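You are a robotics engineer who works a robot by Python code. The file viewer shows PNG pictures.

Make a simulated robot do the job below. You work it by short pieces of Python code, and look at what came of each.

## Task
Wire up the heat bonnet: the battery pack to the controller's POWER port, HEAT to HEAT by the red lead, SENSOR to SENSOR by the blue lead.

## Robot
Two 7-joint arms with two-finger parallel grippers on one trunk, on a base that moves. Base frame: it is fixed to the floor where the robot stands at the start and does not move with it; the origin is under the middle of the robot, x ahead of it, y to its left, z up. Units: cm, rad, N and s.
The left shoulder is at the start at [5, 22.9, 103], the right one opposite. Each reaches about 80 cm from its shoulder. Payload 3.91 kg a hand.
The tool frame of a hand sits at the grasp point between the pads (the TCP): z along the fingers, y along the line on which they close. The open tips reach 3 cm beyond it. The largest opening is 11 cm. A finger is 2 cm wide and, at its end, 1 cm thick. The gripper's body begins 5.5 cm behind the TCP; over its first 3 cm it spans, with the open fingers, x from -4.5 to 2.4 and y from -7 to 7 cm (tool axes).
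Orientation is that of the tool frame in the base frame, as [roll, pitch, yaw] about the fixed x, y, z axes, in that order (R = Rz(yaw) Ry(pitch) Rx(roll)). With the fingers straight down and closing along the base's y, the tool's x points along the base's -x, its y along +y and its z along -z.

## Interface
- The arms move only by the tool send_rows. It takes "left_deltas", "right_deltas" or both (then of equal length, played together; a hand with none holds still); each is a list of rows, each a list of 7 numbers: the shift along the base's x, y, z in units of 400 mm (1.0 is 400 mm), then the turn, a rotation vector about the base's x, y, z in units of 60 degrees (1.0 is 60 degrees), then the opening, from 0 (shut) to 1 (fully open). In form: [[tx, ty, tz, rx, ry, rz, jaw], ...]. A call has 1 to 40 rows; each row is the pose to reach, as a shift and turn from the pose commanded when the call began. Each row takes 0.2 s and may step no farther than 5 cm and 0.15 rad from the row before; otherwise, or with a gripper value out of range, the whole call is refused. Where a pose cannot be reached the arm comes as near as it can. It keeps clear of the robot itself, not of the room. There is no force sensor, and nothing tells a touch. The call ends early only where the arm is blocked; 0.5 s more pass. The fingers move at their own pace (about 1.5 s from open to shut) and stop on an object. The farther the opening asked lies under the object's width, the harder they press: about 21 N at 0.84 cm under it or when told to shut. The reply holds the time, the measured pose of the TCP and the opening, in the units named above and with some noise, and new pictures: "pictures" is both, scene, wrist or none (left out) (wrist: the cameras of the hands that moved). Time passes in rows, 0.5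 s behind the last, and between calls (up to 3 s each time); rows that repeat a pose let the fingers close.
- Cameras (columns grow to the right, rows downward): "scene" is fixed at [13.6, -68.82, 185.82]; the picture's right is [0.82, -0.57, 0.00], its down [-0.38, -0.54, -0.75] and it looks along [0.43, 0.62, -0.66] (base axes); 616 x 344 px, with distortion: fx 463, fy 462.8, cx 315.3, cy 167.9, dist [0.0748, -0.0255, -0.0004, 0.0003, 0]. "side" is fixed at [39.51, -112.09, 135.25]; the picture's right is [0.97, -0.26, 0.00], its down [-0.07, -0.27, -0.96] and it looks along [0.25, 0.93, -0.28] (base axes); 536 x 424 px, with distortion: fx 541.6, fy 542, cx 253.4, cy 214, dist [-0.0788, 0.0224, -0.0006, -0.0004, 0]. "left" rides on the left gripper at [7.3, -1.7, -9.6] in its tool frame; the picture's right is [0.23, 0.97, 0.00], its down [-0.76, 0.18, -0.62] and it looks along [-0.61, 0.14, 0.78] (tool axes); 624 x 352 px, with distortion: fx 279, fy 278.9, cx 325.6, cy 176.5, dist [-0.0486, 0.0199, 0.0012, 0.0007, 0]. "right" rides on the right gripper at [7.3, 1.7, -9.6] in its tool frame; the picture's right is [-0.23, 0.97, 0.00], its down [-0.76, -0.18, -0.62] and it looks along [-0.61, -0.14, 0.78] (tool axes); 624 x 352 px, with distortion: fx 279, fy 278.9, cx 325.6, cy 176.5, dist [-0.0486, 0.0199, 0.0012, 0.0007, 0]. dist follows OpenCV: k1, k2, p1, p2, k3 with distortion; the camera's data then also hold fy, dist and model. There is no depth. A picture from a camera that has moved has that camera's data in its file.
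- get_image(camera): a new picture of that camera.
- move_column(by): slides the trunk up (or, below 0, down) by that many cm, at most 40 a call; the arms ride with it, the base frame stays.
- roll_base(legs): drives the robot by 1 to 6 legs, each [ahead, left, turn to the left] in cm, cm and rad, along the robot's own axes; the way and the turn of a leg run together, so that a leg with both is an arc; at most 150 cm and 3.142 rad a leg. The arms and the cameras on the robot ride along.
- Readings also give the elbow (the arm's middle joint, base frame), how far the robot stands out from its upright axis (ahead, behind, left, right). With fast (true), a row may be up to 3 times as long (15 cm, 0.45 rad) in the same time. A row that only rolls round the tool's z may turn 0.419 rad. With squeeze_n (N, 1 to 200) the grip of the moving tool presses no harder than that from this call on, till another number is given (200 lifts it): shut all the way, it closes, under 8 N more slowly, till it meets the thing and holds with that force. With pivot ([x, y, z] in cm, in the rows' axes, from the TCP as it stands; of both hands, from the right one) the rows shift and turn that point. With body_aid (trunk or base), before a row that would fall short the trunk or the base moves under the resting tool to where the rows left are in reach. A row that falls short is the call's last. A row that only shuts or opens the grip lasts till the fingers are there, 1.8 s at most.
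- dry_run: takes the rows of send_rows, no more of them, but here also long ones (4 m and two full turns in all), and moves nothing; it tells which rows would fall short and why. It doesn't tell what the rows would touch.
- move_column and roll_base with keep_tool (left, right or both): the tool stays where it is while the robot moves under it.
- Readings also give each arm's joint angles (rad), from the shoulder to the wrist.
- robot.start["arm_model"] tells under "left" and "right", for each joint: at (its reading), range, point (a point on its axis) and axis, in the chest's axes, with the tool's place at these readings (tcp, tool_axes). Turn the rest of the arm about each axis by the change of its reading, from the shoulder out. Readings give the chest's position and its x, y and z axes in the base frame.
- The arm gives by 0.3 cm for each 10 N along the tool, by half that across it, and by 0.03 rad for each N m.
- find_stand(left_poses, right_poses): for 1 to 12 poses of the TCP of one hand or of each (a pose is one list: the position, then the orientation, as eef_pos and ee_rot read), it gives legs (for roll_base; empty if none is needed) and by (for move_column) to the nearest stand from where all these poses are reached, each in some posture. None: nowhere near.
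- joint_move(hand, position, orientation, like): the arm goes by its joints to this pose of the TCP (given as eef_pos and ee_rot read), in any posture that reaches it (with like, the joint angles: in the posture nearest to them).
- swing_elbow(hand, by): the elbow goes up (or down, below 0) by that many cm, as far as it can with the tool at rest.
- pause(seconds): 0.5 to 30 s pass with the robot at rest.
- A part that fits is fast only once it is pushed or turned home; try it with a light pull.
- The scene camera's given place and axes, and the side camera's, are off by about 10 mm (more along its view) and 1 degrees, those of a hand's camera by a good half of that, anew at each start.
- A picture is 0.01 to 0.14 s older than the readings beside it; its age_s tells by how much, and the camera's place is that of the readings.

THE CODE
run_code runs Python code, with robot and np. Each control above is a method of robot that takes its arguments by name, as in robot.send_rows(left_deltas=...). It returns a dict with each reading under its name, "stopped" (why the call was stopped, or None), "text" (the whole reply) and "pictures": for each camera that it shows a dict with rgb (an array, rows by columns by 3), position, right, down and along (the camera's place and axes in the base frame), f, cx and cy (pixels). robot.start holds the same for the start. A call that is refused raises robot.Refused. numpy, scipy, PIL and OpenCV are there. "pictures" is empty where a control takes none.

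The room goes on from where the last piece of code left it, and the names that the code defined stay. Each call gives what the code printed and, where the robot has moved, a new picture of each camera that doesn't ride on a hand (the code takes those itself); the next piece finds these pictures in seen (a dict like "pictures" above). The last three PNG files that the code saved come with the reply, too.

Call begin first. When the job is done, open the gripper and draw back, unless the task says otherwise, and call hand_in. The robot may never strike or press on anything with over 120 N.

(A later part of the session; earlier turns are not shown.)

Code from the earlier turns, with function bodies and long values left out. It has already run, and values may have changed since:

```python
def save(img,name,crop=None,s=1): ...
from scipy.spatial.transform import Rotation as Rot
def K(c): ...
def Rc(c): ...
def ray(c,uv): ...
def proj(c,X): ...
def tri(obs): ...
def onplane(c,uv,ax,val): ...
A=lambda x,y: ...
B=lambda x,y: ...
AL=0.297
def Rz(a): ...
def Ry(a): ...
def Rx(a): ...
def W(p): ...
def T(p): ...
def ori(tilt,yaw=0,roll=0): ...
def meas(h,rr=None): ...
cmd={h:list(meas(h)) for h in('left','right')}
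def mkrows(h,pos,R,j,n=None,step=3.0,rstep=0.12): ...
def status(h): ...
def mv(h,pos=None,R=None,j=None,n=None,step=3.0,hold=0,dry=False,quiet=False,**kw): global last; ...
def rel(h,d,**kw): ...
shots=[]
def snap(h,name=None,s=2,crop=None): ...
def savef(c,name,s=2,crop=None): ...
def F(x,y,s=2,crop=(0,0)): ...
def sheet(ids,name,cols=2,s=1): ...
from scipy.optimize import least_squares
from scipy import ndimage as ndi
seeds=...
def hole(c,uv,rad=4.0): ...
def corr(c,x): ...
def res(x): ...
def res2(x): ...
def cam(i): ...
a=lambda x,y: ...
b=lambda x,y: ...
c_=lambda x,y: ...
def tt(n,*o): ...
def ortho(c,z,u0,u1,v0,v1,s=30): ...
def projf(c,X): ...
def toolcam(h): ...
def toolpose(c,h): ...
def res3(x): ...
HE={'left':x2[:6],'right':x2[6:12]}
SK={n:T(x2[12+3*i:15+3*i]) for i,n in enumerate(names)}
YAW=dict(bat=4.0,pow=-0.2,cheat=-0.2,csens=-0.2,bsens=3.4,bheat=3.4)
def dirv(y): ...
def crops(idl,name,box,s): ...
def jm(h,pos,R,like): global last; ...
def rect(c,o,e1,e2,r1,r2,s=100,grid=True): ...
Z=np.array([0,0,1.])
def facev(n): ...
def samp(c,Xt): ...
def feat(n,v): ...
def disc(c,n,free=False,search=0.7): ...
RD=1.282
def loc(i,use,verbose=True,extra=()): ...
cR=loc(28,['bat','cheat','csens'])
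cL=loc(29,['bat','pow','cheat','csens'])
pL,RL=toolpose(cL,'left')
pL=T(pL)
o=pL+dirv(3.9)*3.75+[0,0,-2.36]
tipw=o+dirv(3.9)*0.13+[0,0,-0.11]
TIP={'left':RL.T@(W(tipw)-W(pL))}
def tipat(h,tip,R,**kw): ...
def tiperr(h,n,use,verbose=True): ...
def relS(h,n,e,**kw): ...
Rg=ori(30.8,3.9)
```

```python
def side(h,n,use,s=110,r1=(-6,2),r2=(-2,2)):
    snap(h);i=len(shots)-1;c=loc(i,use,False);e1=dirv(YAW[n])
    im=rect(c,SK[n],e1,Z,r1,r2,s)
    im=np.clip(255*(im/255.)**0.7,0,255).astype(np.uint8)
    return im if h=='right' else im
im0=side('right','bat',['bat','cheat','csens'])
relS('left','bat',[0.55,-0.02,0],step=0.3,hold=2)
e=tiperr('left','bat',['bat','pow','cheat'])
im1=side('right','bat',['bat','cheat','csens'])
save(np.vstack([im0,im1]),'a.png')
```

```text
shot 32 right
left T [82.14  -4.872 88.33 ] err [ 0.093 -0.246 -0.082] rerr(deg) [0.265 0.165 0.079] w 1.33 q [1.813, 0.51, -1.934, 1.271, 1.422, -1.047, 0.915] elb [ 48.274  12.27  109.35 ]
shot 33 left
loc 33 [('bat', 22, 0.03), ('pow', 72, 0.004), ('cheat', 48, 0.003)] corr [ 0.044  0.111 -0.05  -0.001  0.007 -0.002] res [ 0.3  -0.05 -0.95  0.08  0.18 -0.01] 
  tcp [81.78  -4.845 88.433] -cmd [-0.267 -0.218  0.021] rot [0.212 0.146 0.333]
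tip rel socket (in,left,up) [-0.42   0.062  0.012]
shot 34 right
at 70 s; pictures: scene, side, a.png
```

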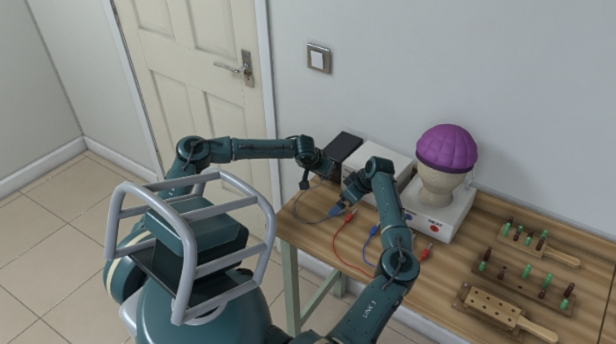

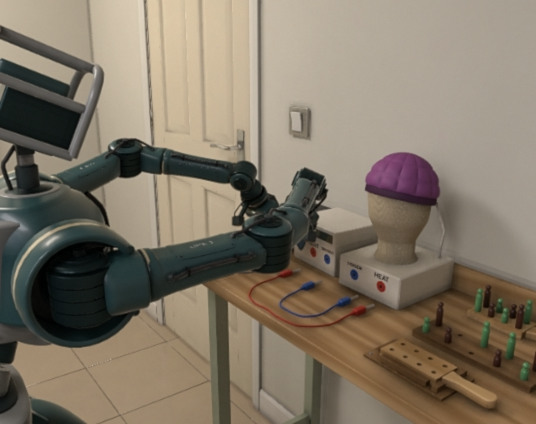

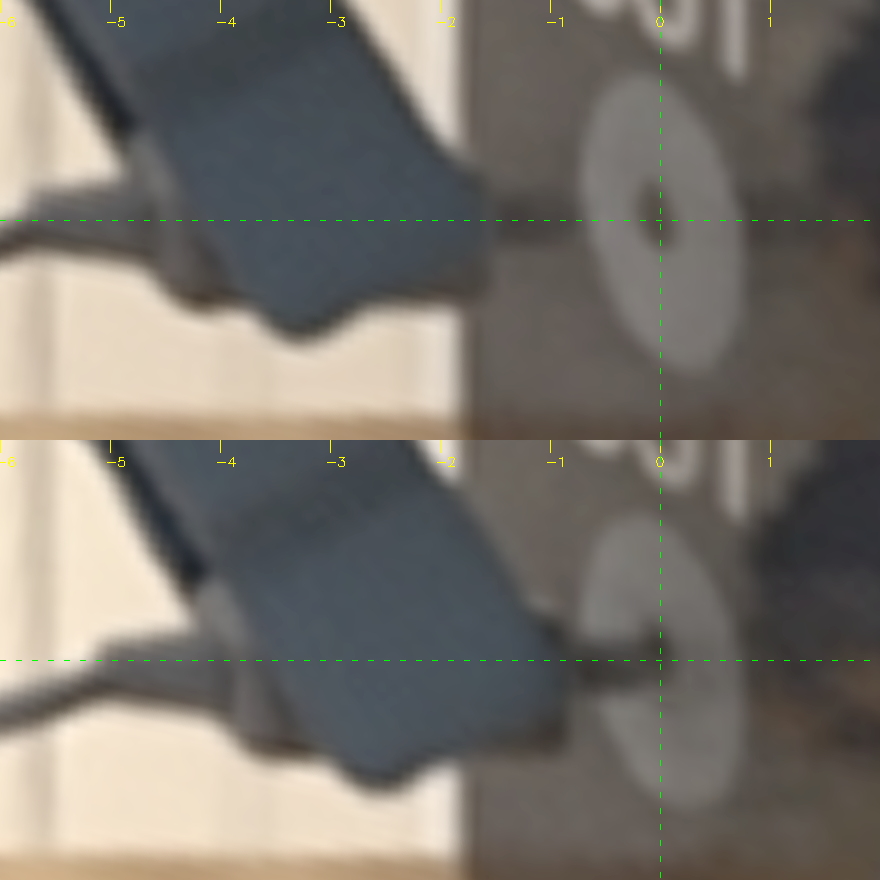

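```python
relS('left','bat',[0.5,0,0.01],step=0.15,hold=2)
e=tiperr('left','bat',['pow','cheat']);ia=len(shots)-1
im2=side('right','bat',['cheat','csens','bat'])
save(np.vstack([im1,im2]),'a.png')
crops([30,33,ia],'b.png',(250,150,340,260),6)
```

```text
left T [82.366 -4.784 88.38 ] err [-0.181 -0.193 -0.042] rerr(deg) [0.261 0.222 0.079] w 1.33 q [1.806, 0.499, -1.929, 1.244, 1.431, -1.049, 0.895] elb [ 48.559  11.869 108.75 ]
shot 35 left
loc 35 [('pow', 72, 0.004), ('cheat', 51, 0.003)] corr [ 0.01  -0.049  0.065  0.     0.001  0.   ] res [-0.04 -0.02  0.04  0.01] 
  tcp [82.338 -4.874 88.438] -cmd [-0.208 -0.282  0.015] rot [0.245 0.151 0.124]
tip rel socket (in,left,up) [ 0.134 -0.018  0.016]
shot 36 right
at 71 s; pictures: scene, side, a.png, b.png
```

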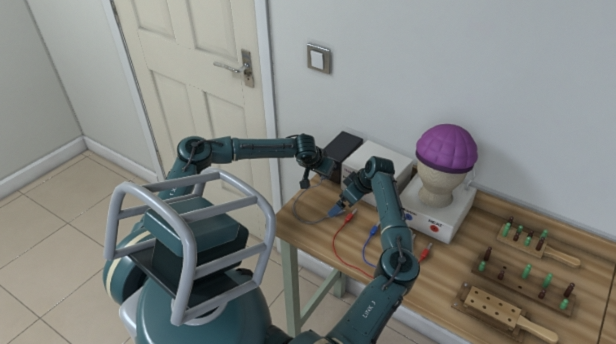

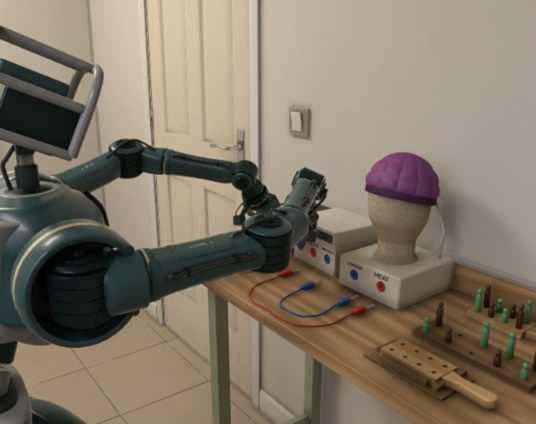

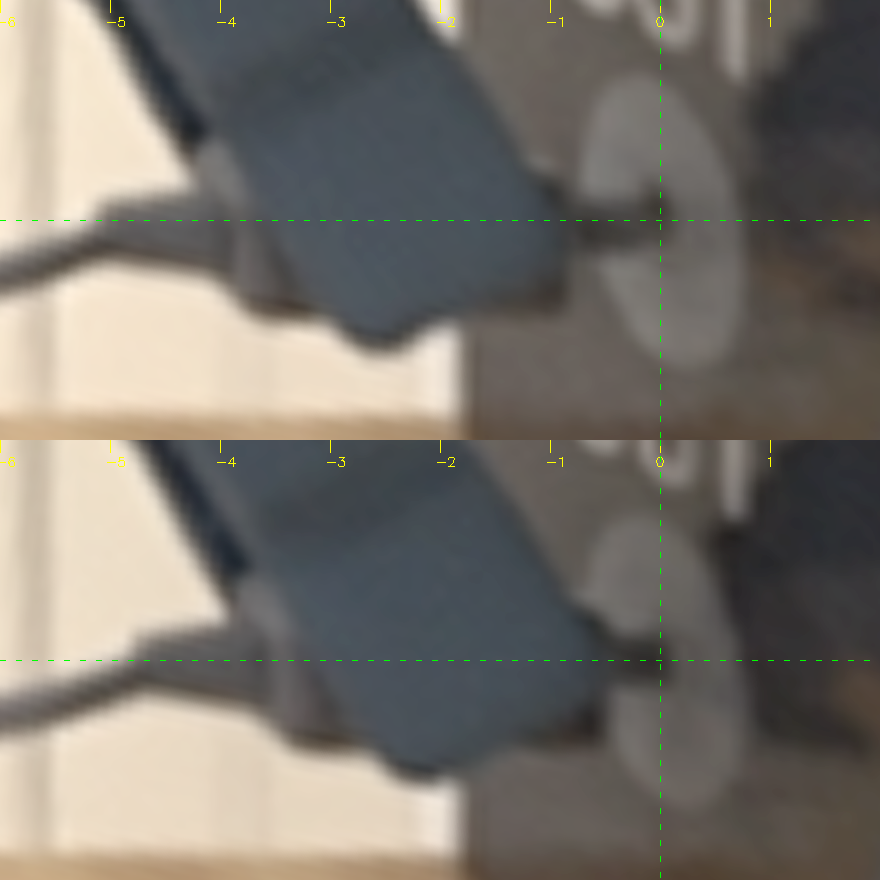

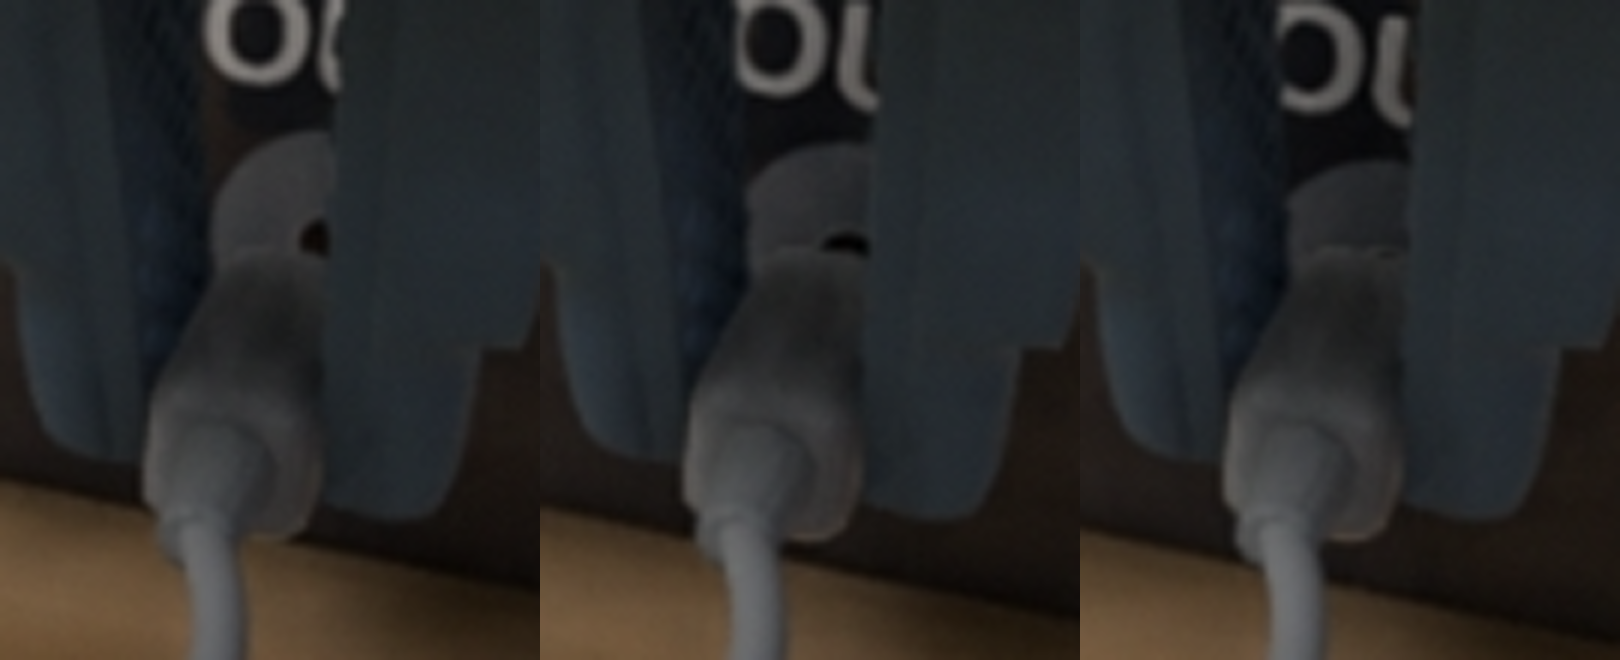

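```python
ims=[];il=[ia]
for k in range(2):
    relS('left','bat',[0.45,0,0],step=0.15,hold=2)
    e=tiperr('left','bat',['pow','cheat']);il.append(len(shots)-1)
    ims.append(side('right','bat',['cheat','csens']))
save(np.vstack(ims),'a.png')
crops(il,'b.png',(250,150,340,260),6)
```

```text
left T [82.652 -4.84  88.56 ] err [-0.343 -0.28   0.138] rerr(deg) [ 0.232  0.679 -0.094] w 1.33 q [1.801, 0.489, -1.922, 1.216, 1.443, -1.056, 0.874] elb [ 48.991  11.538 108.86 ]
shot 37 left
loc 37 [('pow', 72, 0.004), ('cheat', 57, 0.003)] corr [-0.134 -0.019  0.033 -0.    -0.     0.   ] res [-0.1  -0.    0.06 -0.01] 
  tcp [82.624 -4.858 88.46 ] -cmd [-0.371 -0.298  0.038] rot [0.245 0.798 0.015]
tip rel socket (in,left,up) [ 0.393 -0.028 -0.005]
shot 38 right
left T [83.128 -4.787 88.56 ] err [-0.316 -0.259  0.138] rerr(deg) [0.22  0.851 0.078] w 1.33 q [1.792, 0.476, -1.915, 1.187, 1.452, -1.056, 0.853] elb [ 48.624  11.054 108.81 ]
shot 39 left
loc 39 [('pow', 72, 0.004), ('cheat', 54, 0.003)] corr [-0.041 -0.016 -0.034  0.    -0.001  0.   ] res [-0.01  0.   -0.   -0.01] 
  tcp [83.094 -4.84  88.456] -cmd [-0.35  -0.311  0.034] rot [ 0.231  0.745 -0.004]
tip rel socket (in,left,up) [ 0.866 -0.045 -0.006]
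shot 40 right
at 73 s; pictures: scene, side, a.png, b.png
```

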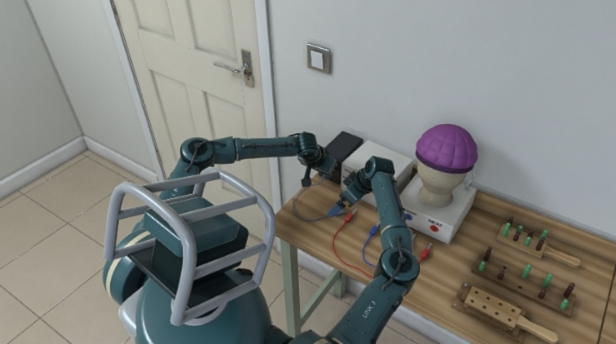

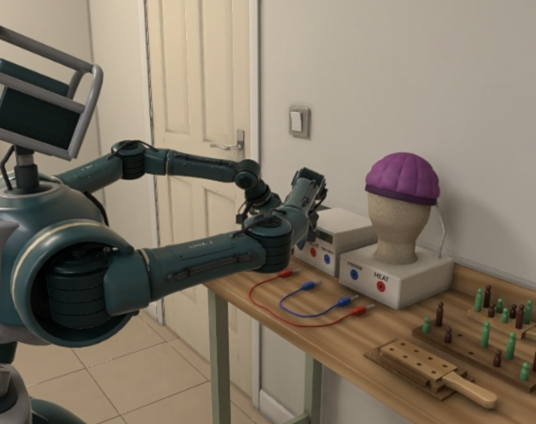

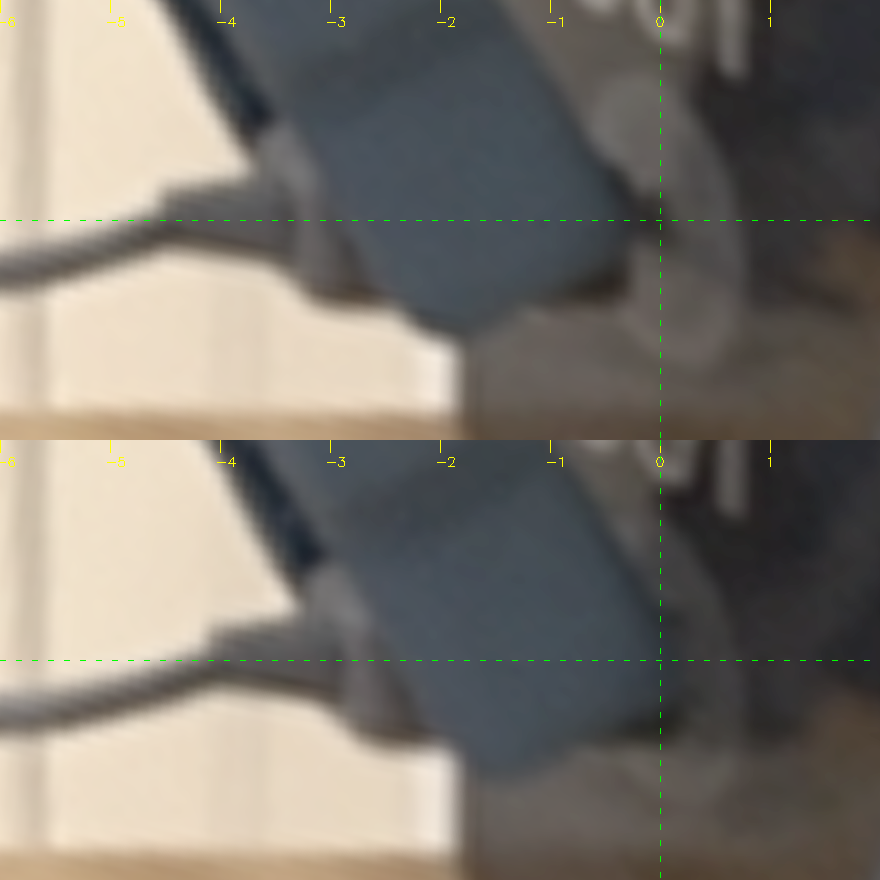

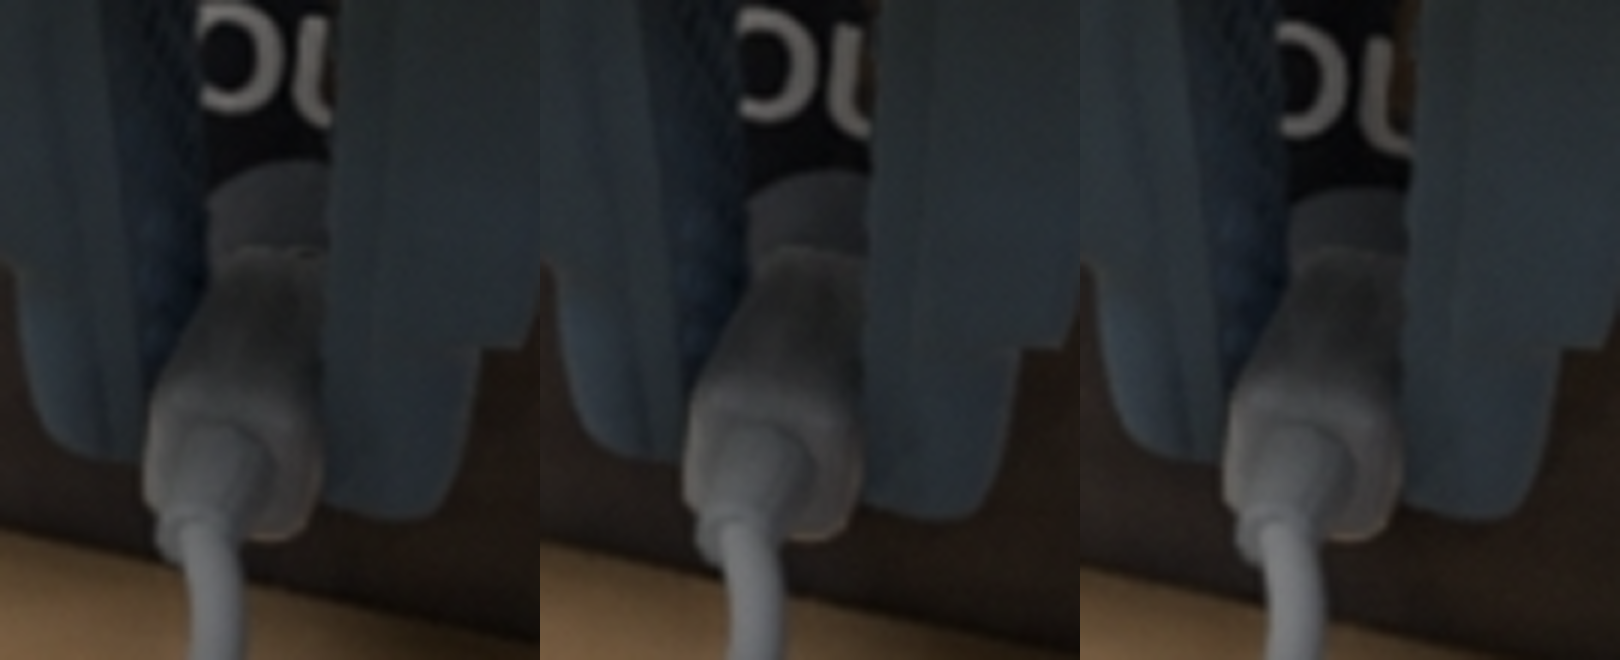

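```python
ims=[];il=[il[-1]]
for k in range(2):
    relS('left','bat',[0.2,0,0],step=0.1,hold=2)
    e=tiperr('left','bat',['pow','cheat']);il.append(len(shots)-1)
    ims.append(side('right','bat',['cheat','csens']))
save(np.vstack(ims),'a.png')
crops(il,'b.png',(250,150,340,260),6)
```

```text
left T [83.138 -4.79  88.57 ] err [-0.506 -0.276  0.148] rerr(deg) [ 0.312  0.972 -0.037] w 1.33 q [1.791, 0.473, -1.913, 1.178, 1.457, -1.061, 0.845] elb [ 49.116  11.092 108.7  ]
shot 41 left
loc 41 [('pow', 72, 0.004), ('cheat', 54, 0.003)] corr [-0.054 -0.016 -0.011  0.    -0.    -0.   ] res [-0.03 -0.03  0.01  0.02] 
  tcp [83.125 -4.839 88.471] -cmd [-0.519 -0.325  0.049] rot [ 0.269  1.059 -0.096]
tip rel socket (in,left,up) [ 0.883 -0.05  -0.012]
shot 42 right
left T [83.076 -4.719 88.4  ] err [-0.767 -0.218 -0.022] rerr(deg) [ 0.249  1.197 -0.124] w 1.33 q [1.789, 0.469, -1.909, 1.168, 1.464, -1.065, 0.836] elb [ 48.908  11.061 108.34 ]
shot 43 left
loc 43 [('pow', 72, 0.004), ('cheat', 53, 0.003)] corr [-0.018 -0.098  0.069  0.001  0.001  0.001] res [-0.07 -0.02  0.06 -0.01] 
  tcp [83.145 -4.833 88.494] -cmd [-0.699 -0.333  0.072] rot [ 0.273  1.256 -0.087]
tip rel socket (in,left,up) [ 0.895 -0.044 -0.002]
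shot 44 right
at 76 s; pictures: scene, side, a.png, b.png
```

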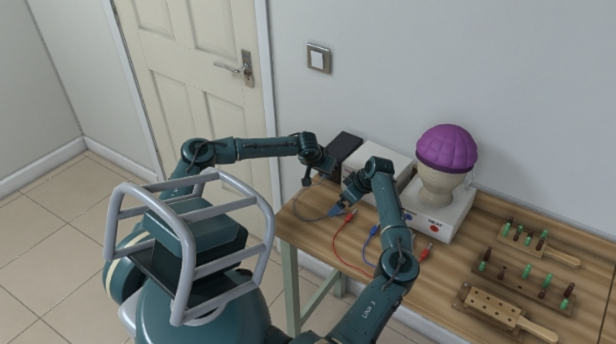

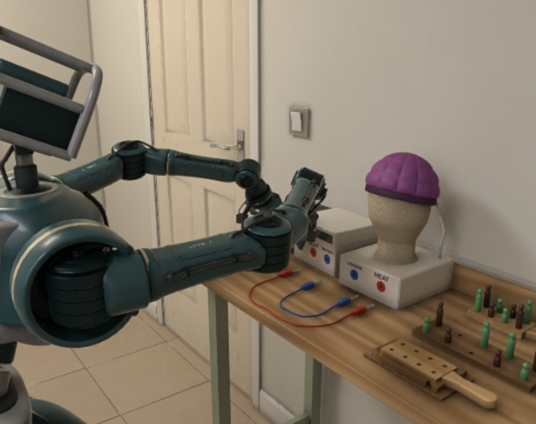

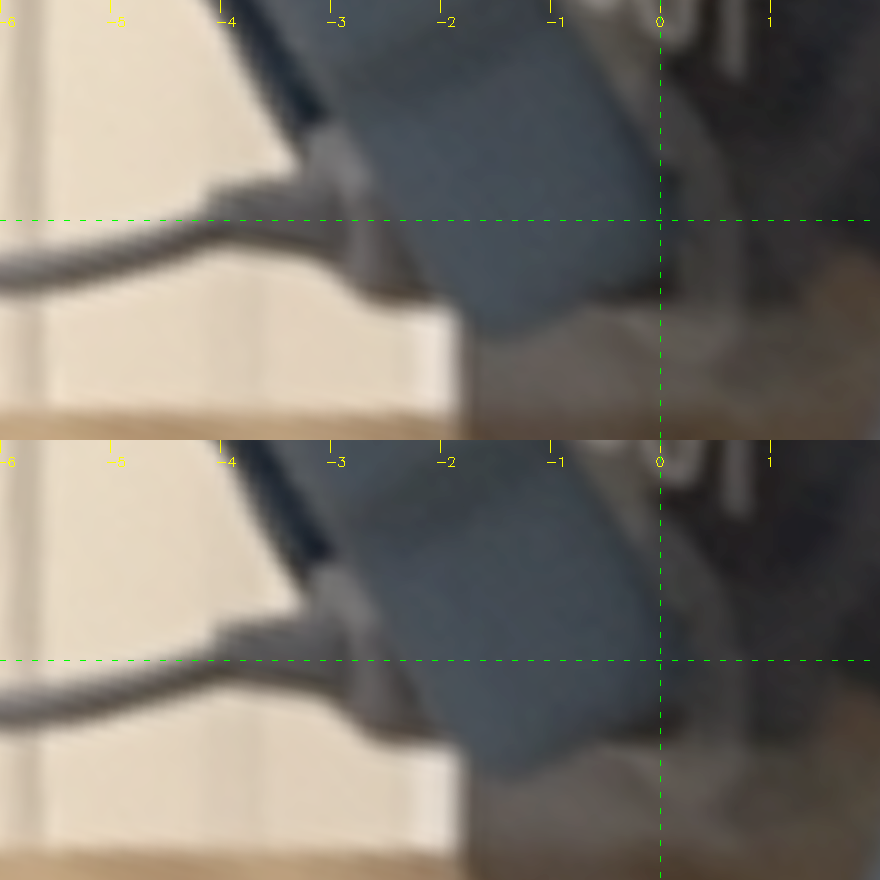

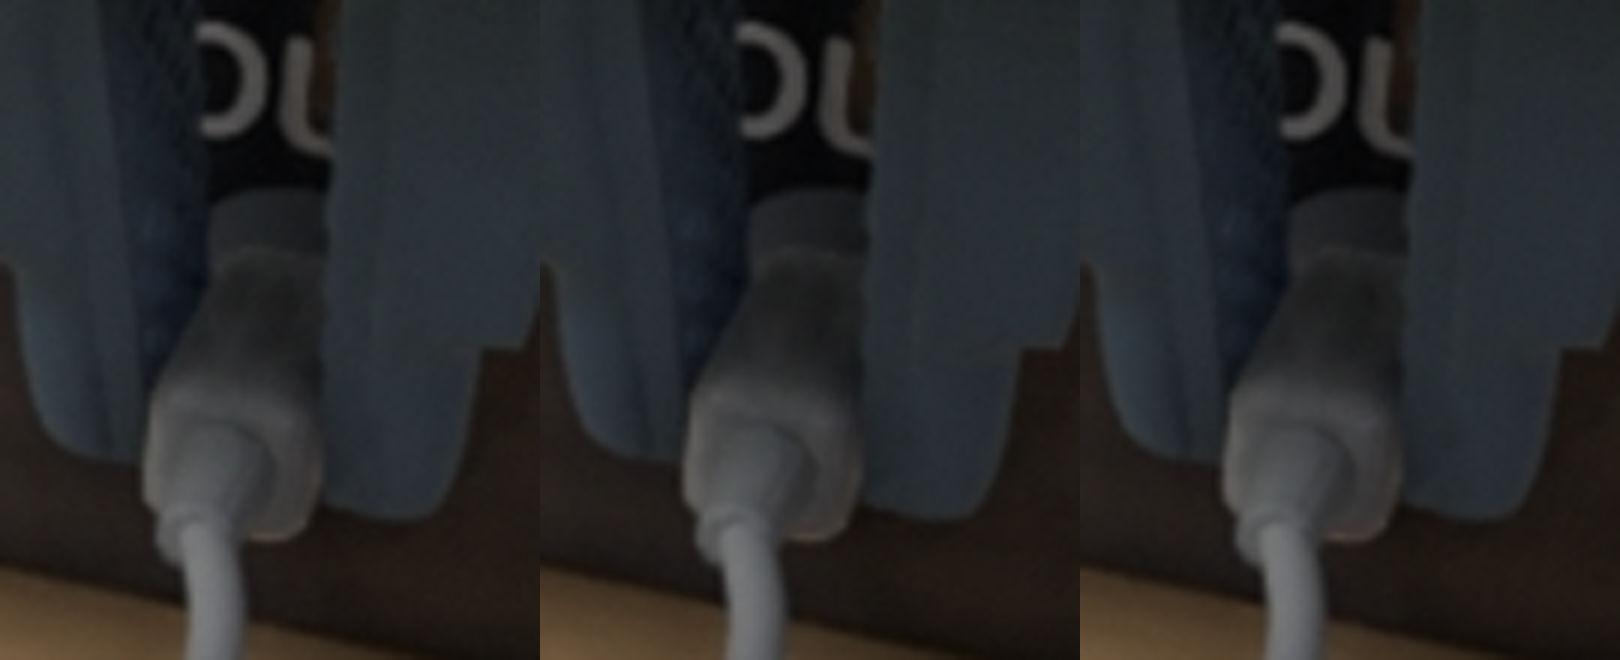

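```python
for k,d in enumerate([-0.5,-0.15,-0.15]):
    relS('left','bat',[d,0,0],step=0.15,hold=2,quiet=True)
    e=tiperr('left','bat',['pow','cheat'])
```

```text
shot 45 left
loc 45 [('pow', 72, 0.003), ('cheat', 53, 0.002)] corr [-0.023  0.017 -0.017 -0.    -0.001  0.   ] res [-0.01  0.04  0.   -0.03] 
  tcp [83.176 -4.849 88.434] -cmd [-0.168 -0.314  0.012] rot [ 0.212  0.814 -0.144]
tip rel socket (in,left,up) [ 0.944 -0.07  -0.032]
shot 46 left
loc 46 [('pow', 72, 0.004), ('cheat', 53, 0.003)] corr [-0.042 -0.092 -0.019  0.001 -0.     0.001] res [-0.03 -0.01  0.02 -0.02] 
  tcp [83.14  -4.847 88.439] -cmd [-0.055 -0.301  0.016] rot [ 0.251  0.6   -0.024]
tip rel socket (in,left,up) [ 0.917 -0.056 -0.013]
shot 47 left
loc 47 [('pow', 72, 0.004), ('cheat', 53, 0.003)] corr [-0.044 -0.016  0.013 -0.    -0.     0.   ] res [-0.04  0.01  0.03 -0.02] 
  tcp [83.106 -4.839 88.433] -cmd [ 0.061 -0.282  0.011] rot [ 0.211  0.355 -0.02 ]
tip rel socket (in,left,up) [ 0.894 -0.048 -0.003]
at 78 s; pictures: scene, side
```

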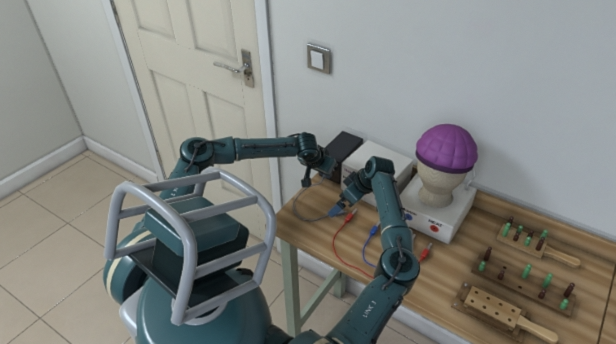

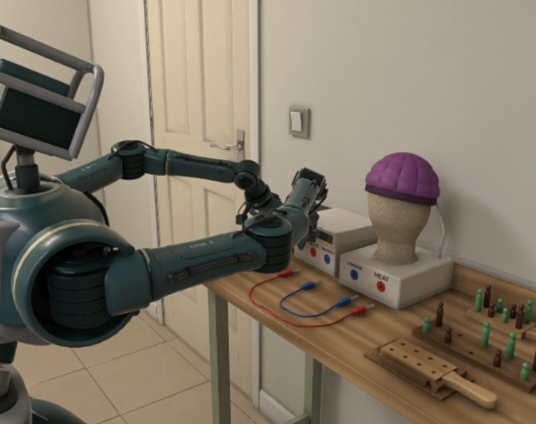

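```python
relS('left','bat',[0.65,0,0],step=0.2,hold=2,quiet=True)
relS('left','bat',[-0.4,0,0],step=0.2,hold=1,quiet=True)
mv('left',j=0.3,hold=3)
relS('left','bat',[-1.5,0,3],step=1,quiet=True)
relS('left','bat',[-6,0,3],step=2)
im=side('right','bat',['cheat','csens']);save(im,'a.png');savef(shots[-1],'b.png')
savef(snap('left'),'c.png')
```

```text
left T [83.156 -4.629 88.53 ] err [-0.139 -0.089  0.108] rerr(deg) [ 0.178 -0.013 -0.151] w 3.31 q [1.791, 0.485, -1.908, 1.196, 1.435, -1.049, 0.86] elb [ 48.65   11.276 108.52 ]
left T [75.814 -5.142 94.39 ] err [ 0.001 -0.08  -0.032] rerr(deg) [ 0.185 -0.128 -0.151] w 3.31 q [1.981, 0.644, -1.918, 1.58, 1.433, -1.18, 1.042] elb [ 45.028  15.501 112.66 ]
shot 48 right
shot 49 left
at 84 s; pictures: scene, side, a.png, b.png, c.png
```

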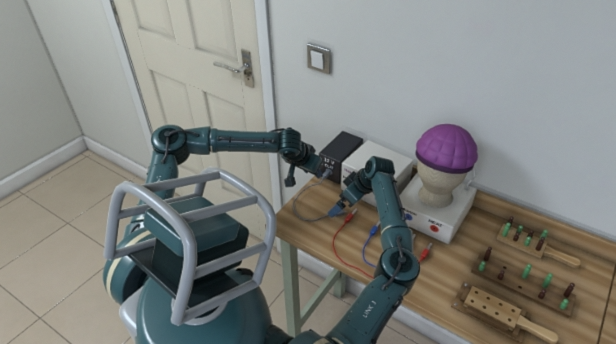

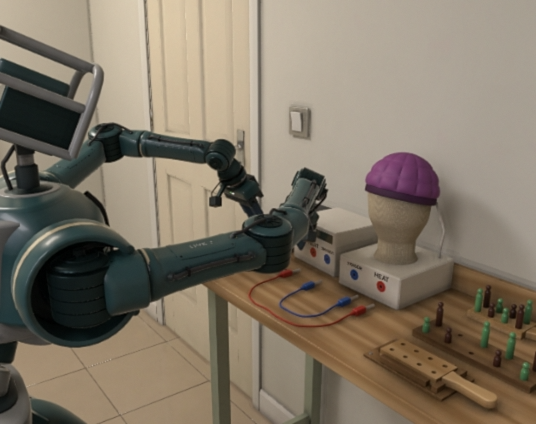

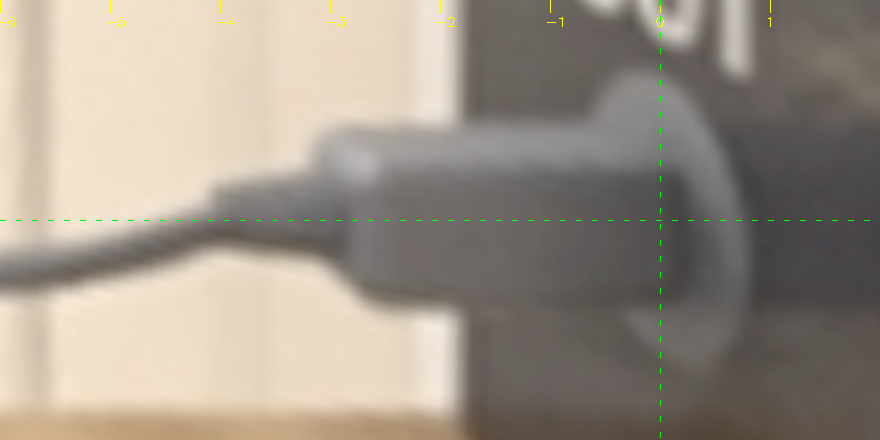

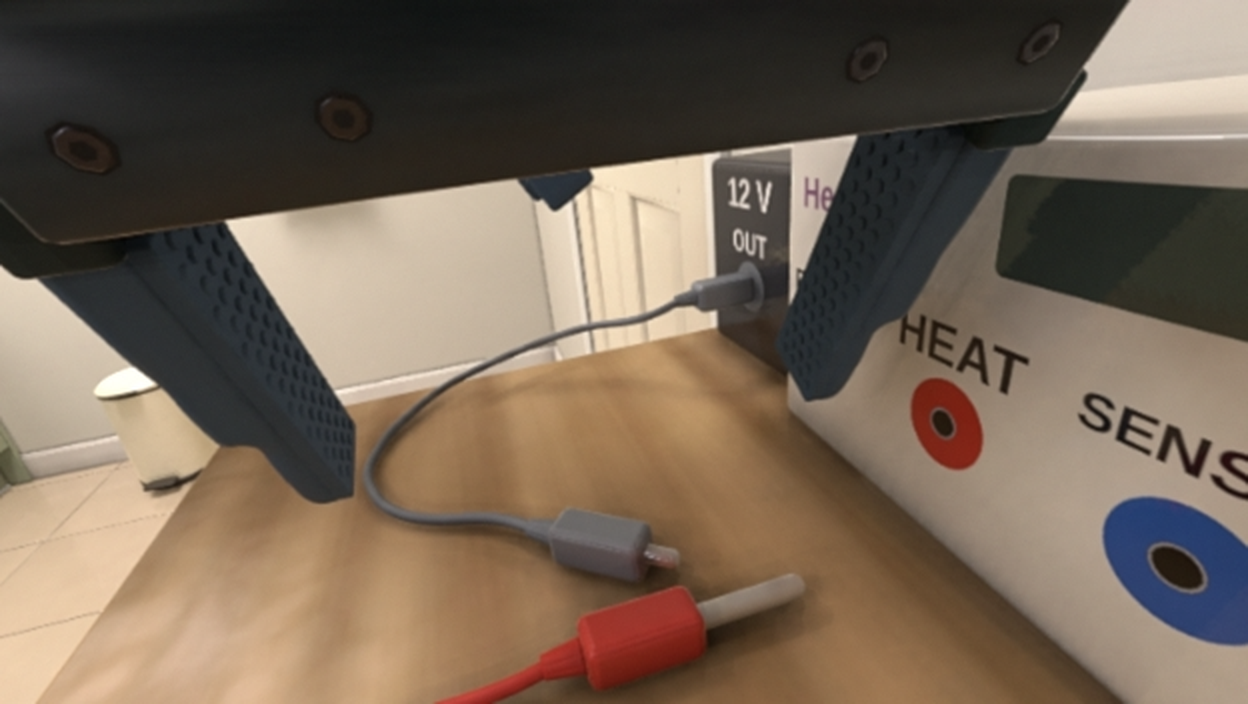

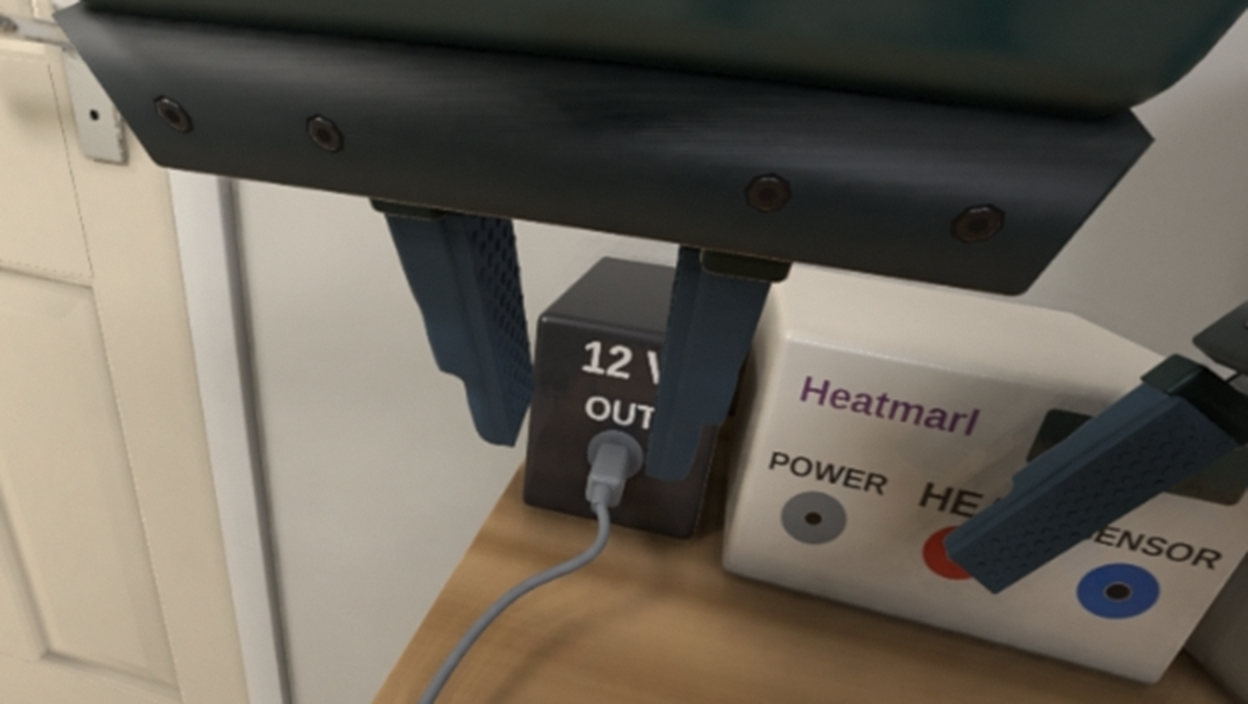

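```python
mv('right',[74,-36,93],ori(30,80))
mv('left',[75,-15,92],ori(5,-15),j=0.8,hold=2)
snap('left');i1=len(shots)-1;savef(shots[-1],'a.png')
c1=loc(i1,['cheat','pow'])
save(np.hstack([ortho(c1,82.72,68,83,-23,-11,50),ortho(shots[48]['fit'],82.72,68,83,-23,-11,50)]),'b.png')
```

```text
right T [ 73.851 -36.124  92.96 ] err [-0.149 -0.124 -0.04 ] rerr(deg) [-0.09  -0.317  0.174] w 10.99 q [1.607, 0.585, -1.415, 1.271, 1.887, -1.346, -0.724] elb [ 47.875 -62.466 104.14 ]
left T [ 74.912 -15.199  91.83 ] err [-0.088 -0.199 -0.17 ] rerr(deg) [ 0.096  0.227 -0.204] w 8.81 q [1.843, 0.26, -1.813, 1.061, 1.843, -1.482, 0.504] elb [ 50.36    4.562 110.86 ]
shot 50 left
loc 50 [('cheat', 72, 0.004), ('pow', 72, 0.002)] corr [-0.017  0.006 -0.019 -0.    -0.    -0.   ] res [-0.05  0.02  0.04 -0.02] 
  tcp [ 74.973 -15.248  91.955] -cmd [-0.027 -0.248 -0.045] rot [ 0.004  0.305 -0.223]
at 87 s; pictures: scene, side, a.png, b.png
```

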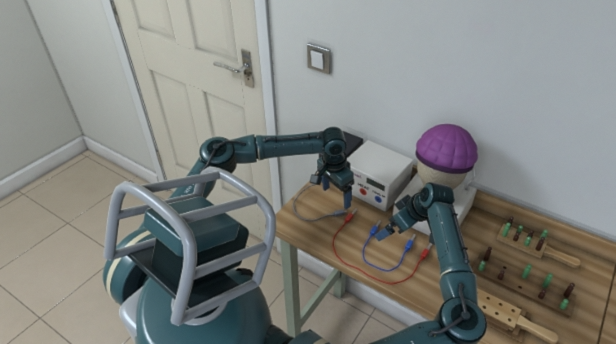

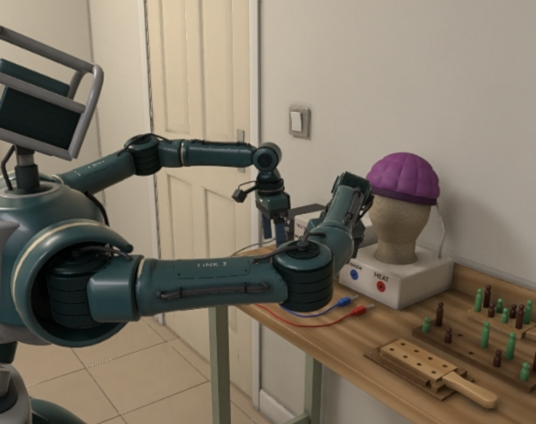

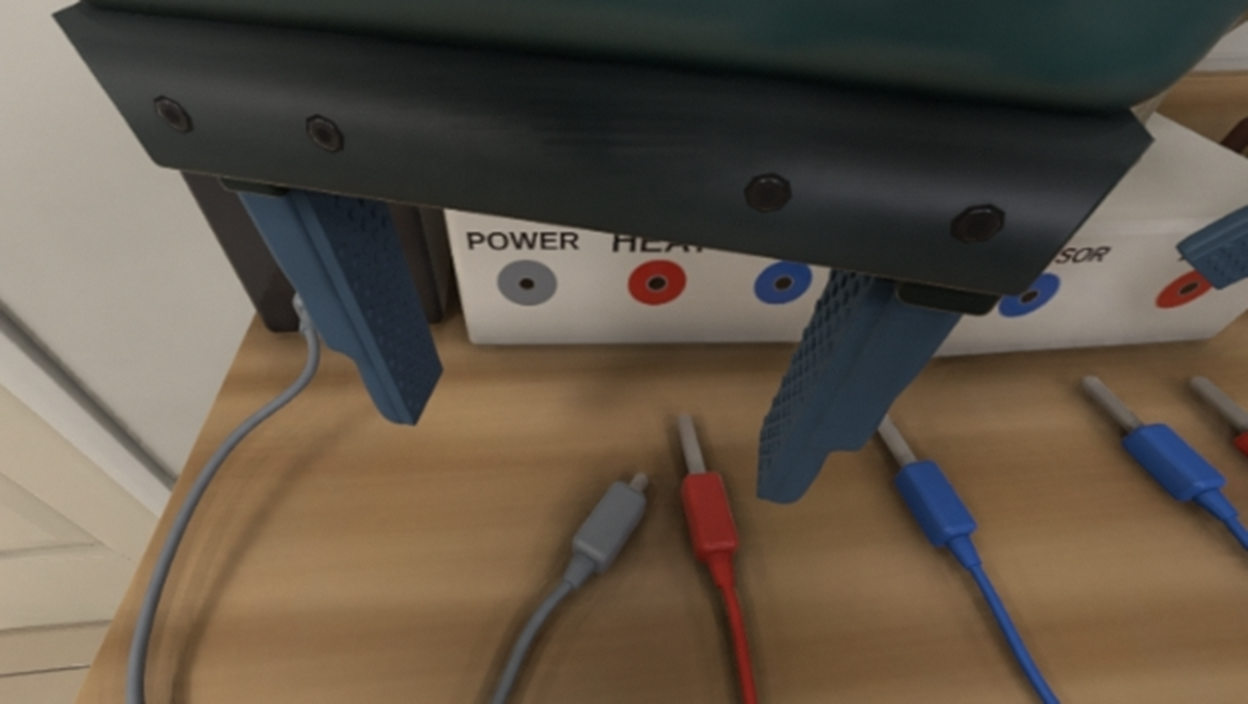

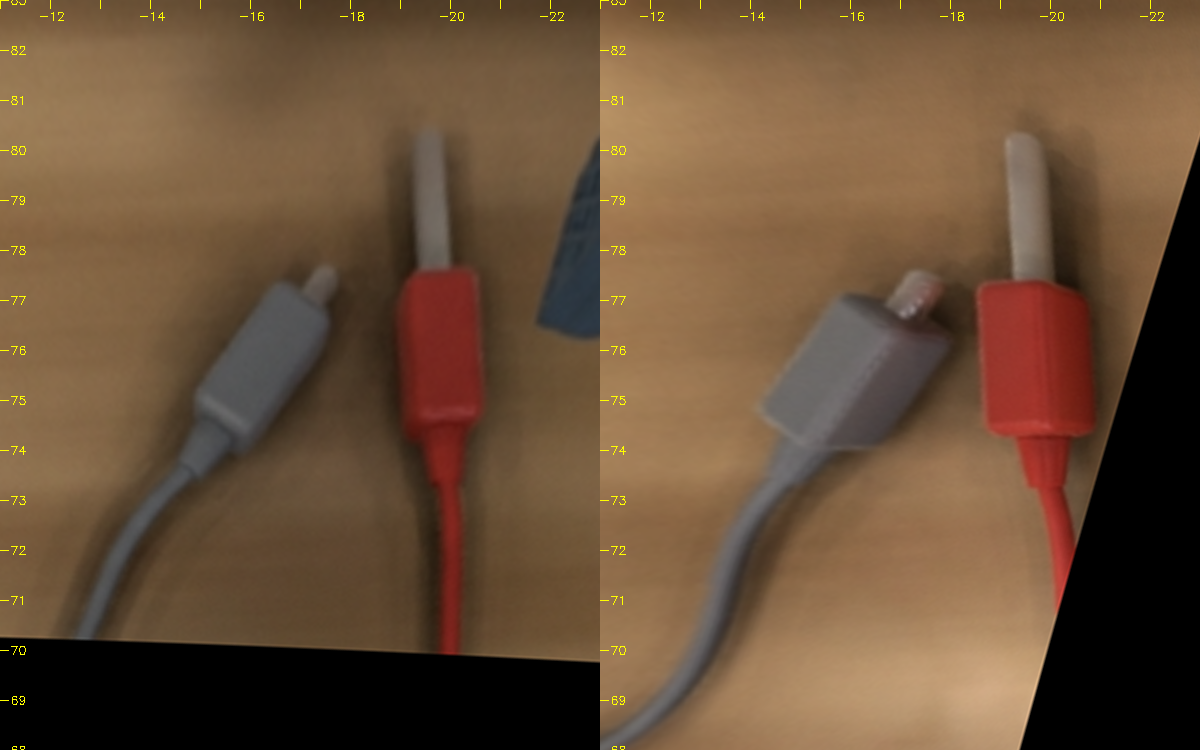

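```python
def pregrasp(h,tip,yaw,back,use,j=0.24,zt=85.12):
    gp=np.array([tip[0],tip[1],zt])-dirv(yaw)*back
    mv(h,gp+[0,0,6],ori(30,yaw),j=j,quiet=True)
    mv(h,gp+[0,0,1.8],step=1.5,hold=2,quiet=True)
    snap(h);i=len(shots)-1;c=loc(i,use);p,R=toolpose(c,h)
    off=T(p-cmd[h][0]);savef(shots[i],'a.png')
    return gp,off
gp,off=pregrasp('left',[77.65,-17.62],-34.8,3.85,['cheat','csens','bsens'],j=0.23)
print(gp,off)
```

```text
shot 51 left
loc 51 [('cheat', 38, 0.004), ('csens', 12, 0.009), ('bsens', 45, 0.003)] corr [ 0.007 -0.037  0.066  0.001  0.001  0.   ] res [-0.05 -0.01  0.07 -0.01] 
  tcp [ 74.475 -15.62   87.031] -cmd [-0.014 -0.197  0.111] rot [0.275 0.158 0.22 ]
[ 74.489 -15.423  85.12 ] [-0.014 -0.197  0.111]
at 90 s; pictures: scene, side, a.png
```

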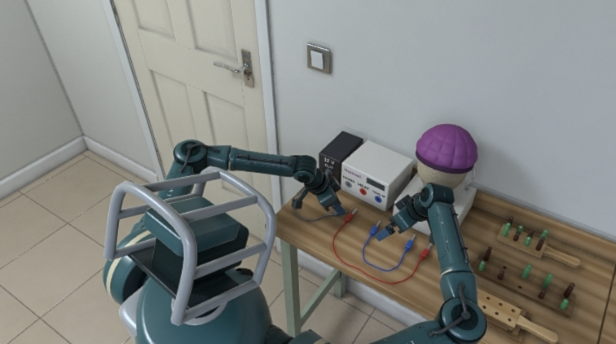

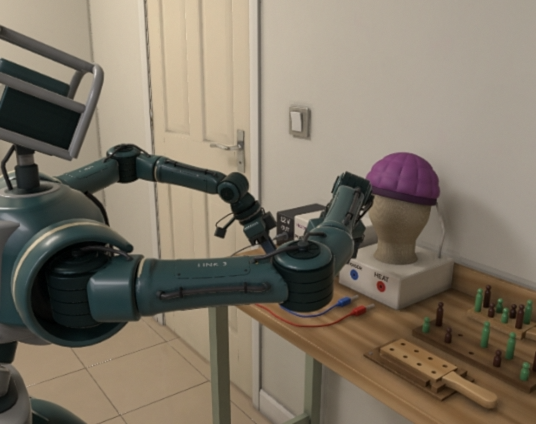

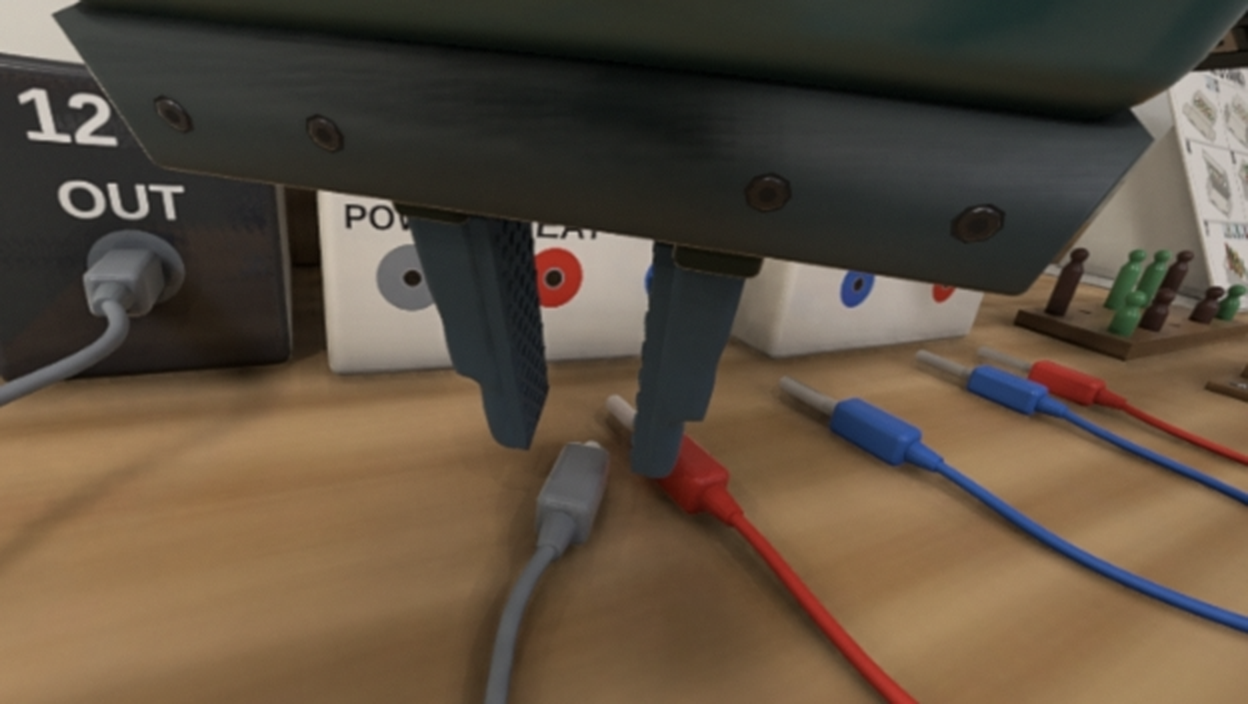

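```python
def grasp(h,gp,off):
    mv(h,gp-off*[1,1,0.7],step=0.8,hold=2)
    snap(h);i0=len(shots)-1
    mv(h,j=0,hold=4)
    snap(h)
    rel(h,[0,0,3.3],step=1,hold=1)
    snap(h)
    crops([i0,i0+1,i0+2],'a.png',(250,170,340,280) if h=='left' else (245,165,335,275),6)
grasp('left',gp,off)
TIP['left']=np.array([-2.14,0,4.04])
tipat('left',SK['pow']-dirv(0)*4.5+[0,0.25,0],ori(30.5,-0.2),step=1)
mv('right',[75.5,-27.5,90.5],ori(30,90),hold=1)
snap('left');savef(shots[-1],'b.png');savef(snap('right'),'c.png')
```

```text
left T [ 74.524 -15.509  85.04 ] err [ 0.022 -0.283 -0.002] rerr(deg) [0.33  0.161 0.033] w 2.52 q [1.726, 0.546, -1.845, 1.543, 1.484, -0.904, 0.456] elb [ 48.475  13.097 106.94 ]
shot 52 left
left T [ 74.527 -15.499  85.05 ] err [ 0.025 -0.274  0.008] rerr(deg) [0.33  0.161 0.033] w 1.31 q [1.726, 0.546, -1.845, 1.543, 1.484, -0.904, 0.456] elb [ 48.475  13.097 106.94 ]
shot 53 left
left T [ 74.383 -15.288  88.3  ] err [-0.12  -0.062 -0.042] rerr(deg) [0.33  0.161 0.033] w 1.31 q [1.772, 0.56, -1.806, 1.552, 1.531, -0.967, 0.433] elb [ 48.028  13.412 108.01 ]
shot 54 left
left T [ 76.645 -13.261  88.23 ] err [ 0.121 -0.389 -0.189] rerr(deg) [-0.029  0.133  0.045] w 1.31 q [1.84, 0.45, -1.909, 1.499, 1.344, -1.11, 1.141] elb [ 49.031  10.438 109.97 ]
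right T [ 75.494 -27.477  90.39 ] err [-0.006  0.023 -0.11 ] rerr(deg) [-0.149  0.079 -0.195] w 10.99 q [1.56, 0.293, -1.398, 0.99, 1.871, -1.374, -0.892] elb [ 51.193 -54.257 102.99 ]
shot 55 left
shot 56 right
at 97 s; pictures: scene, side, a.png, b.png, c.png
```

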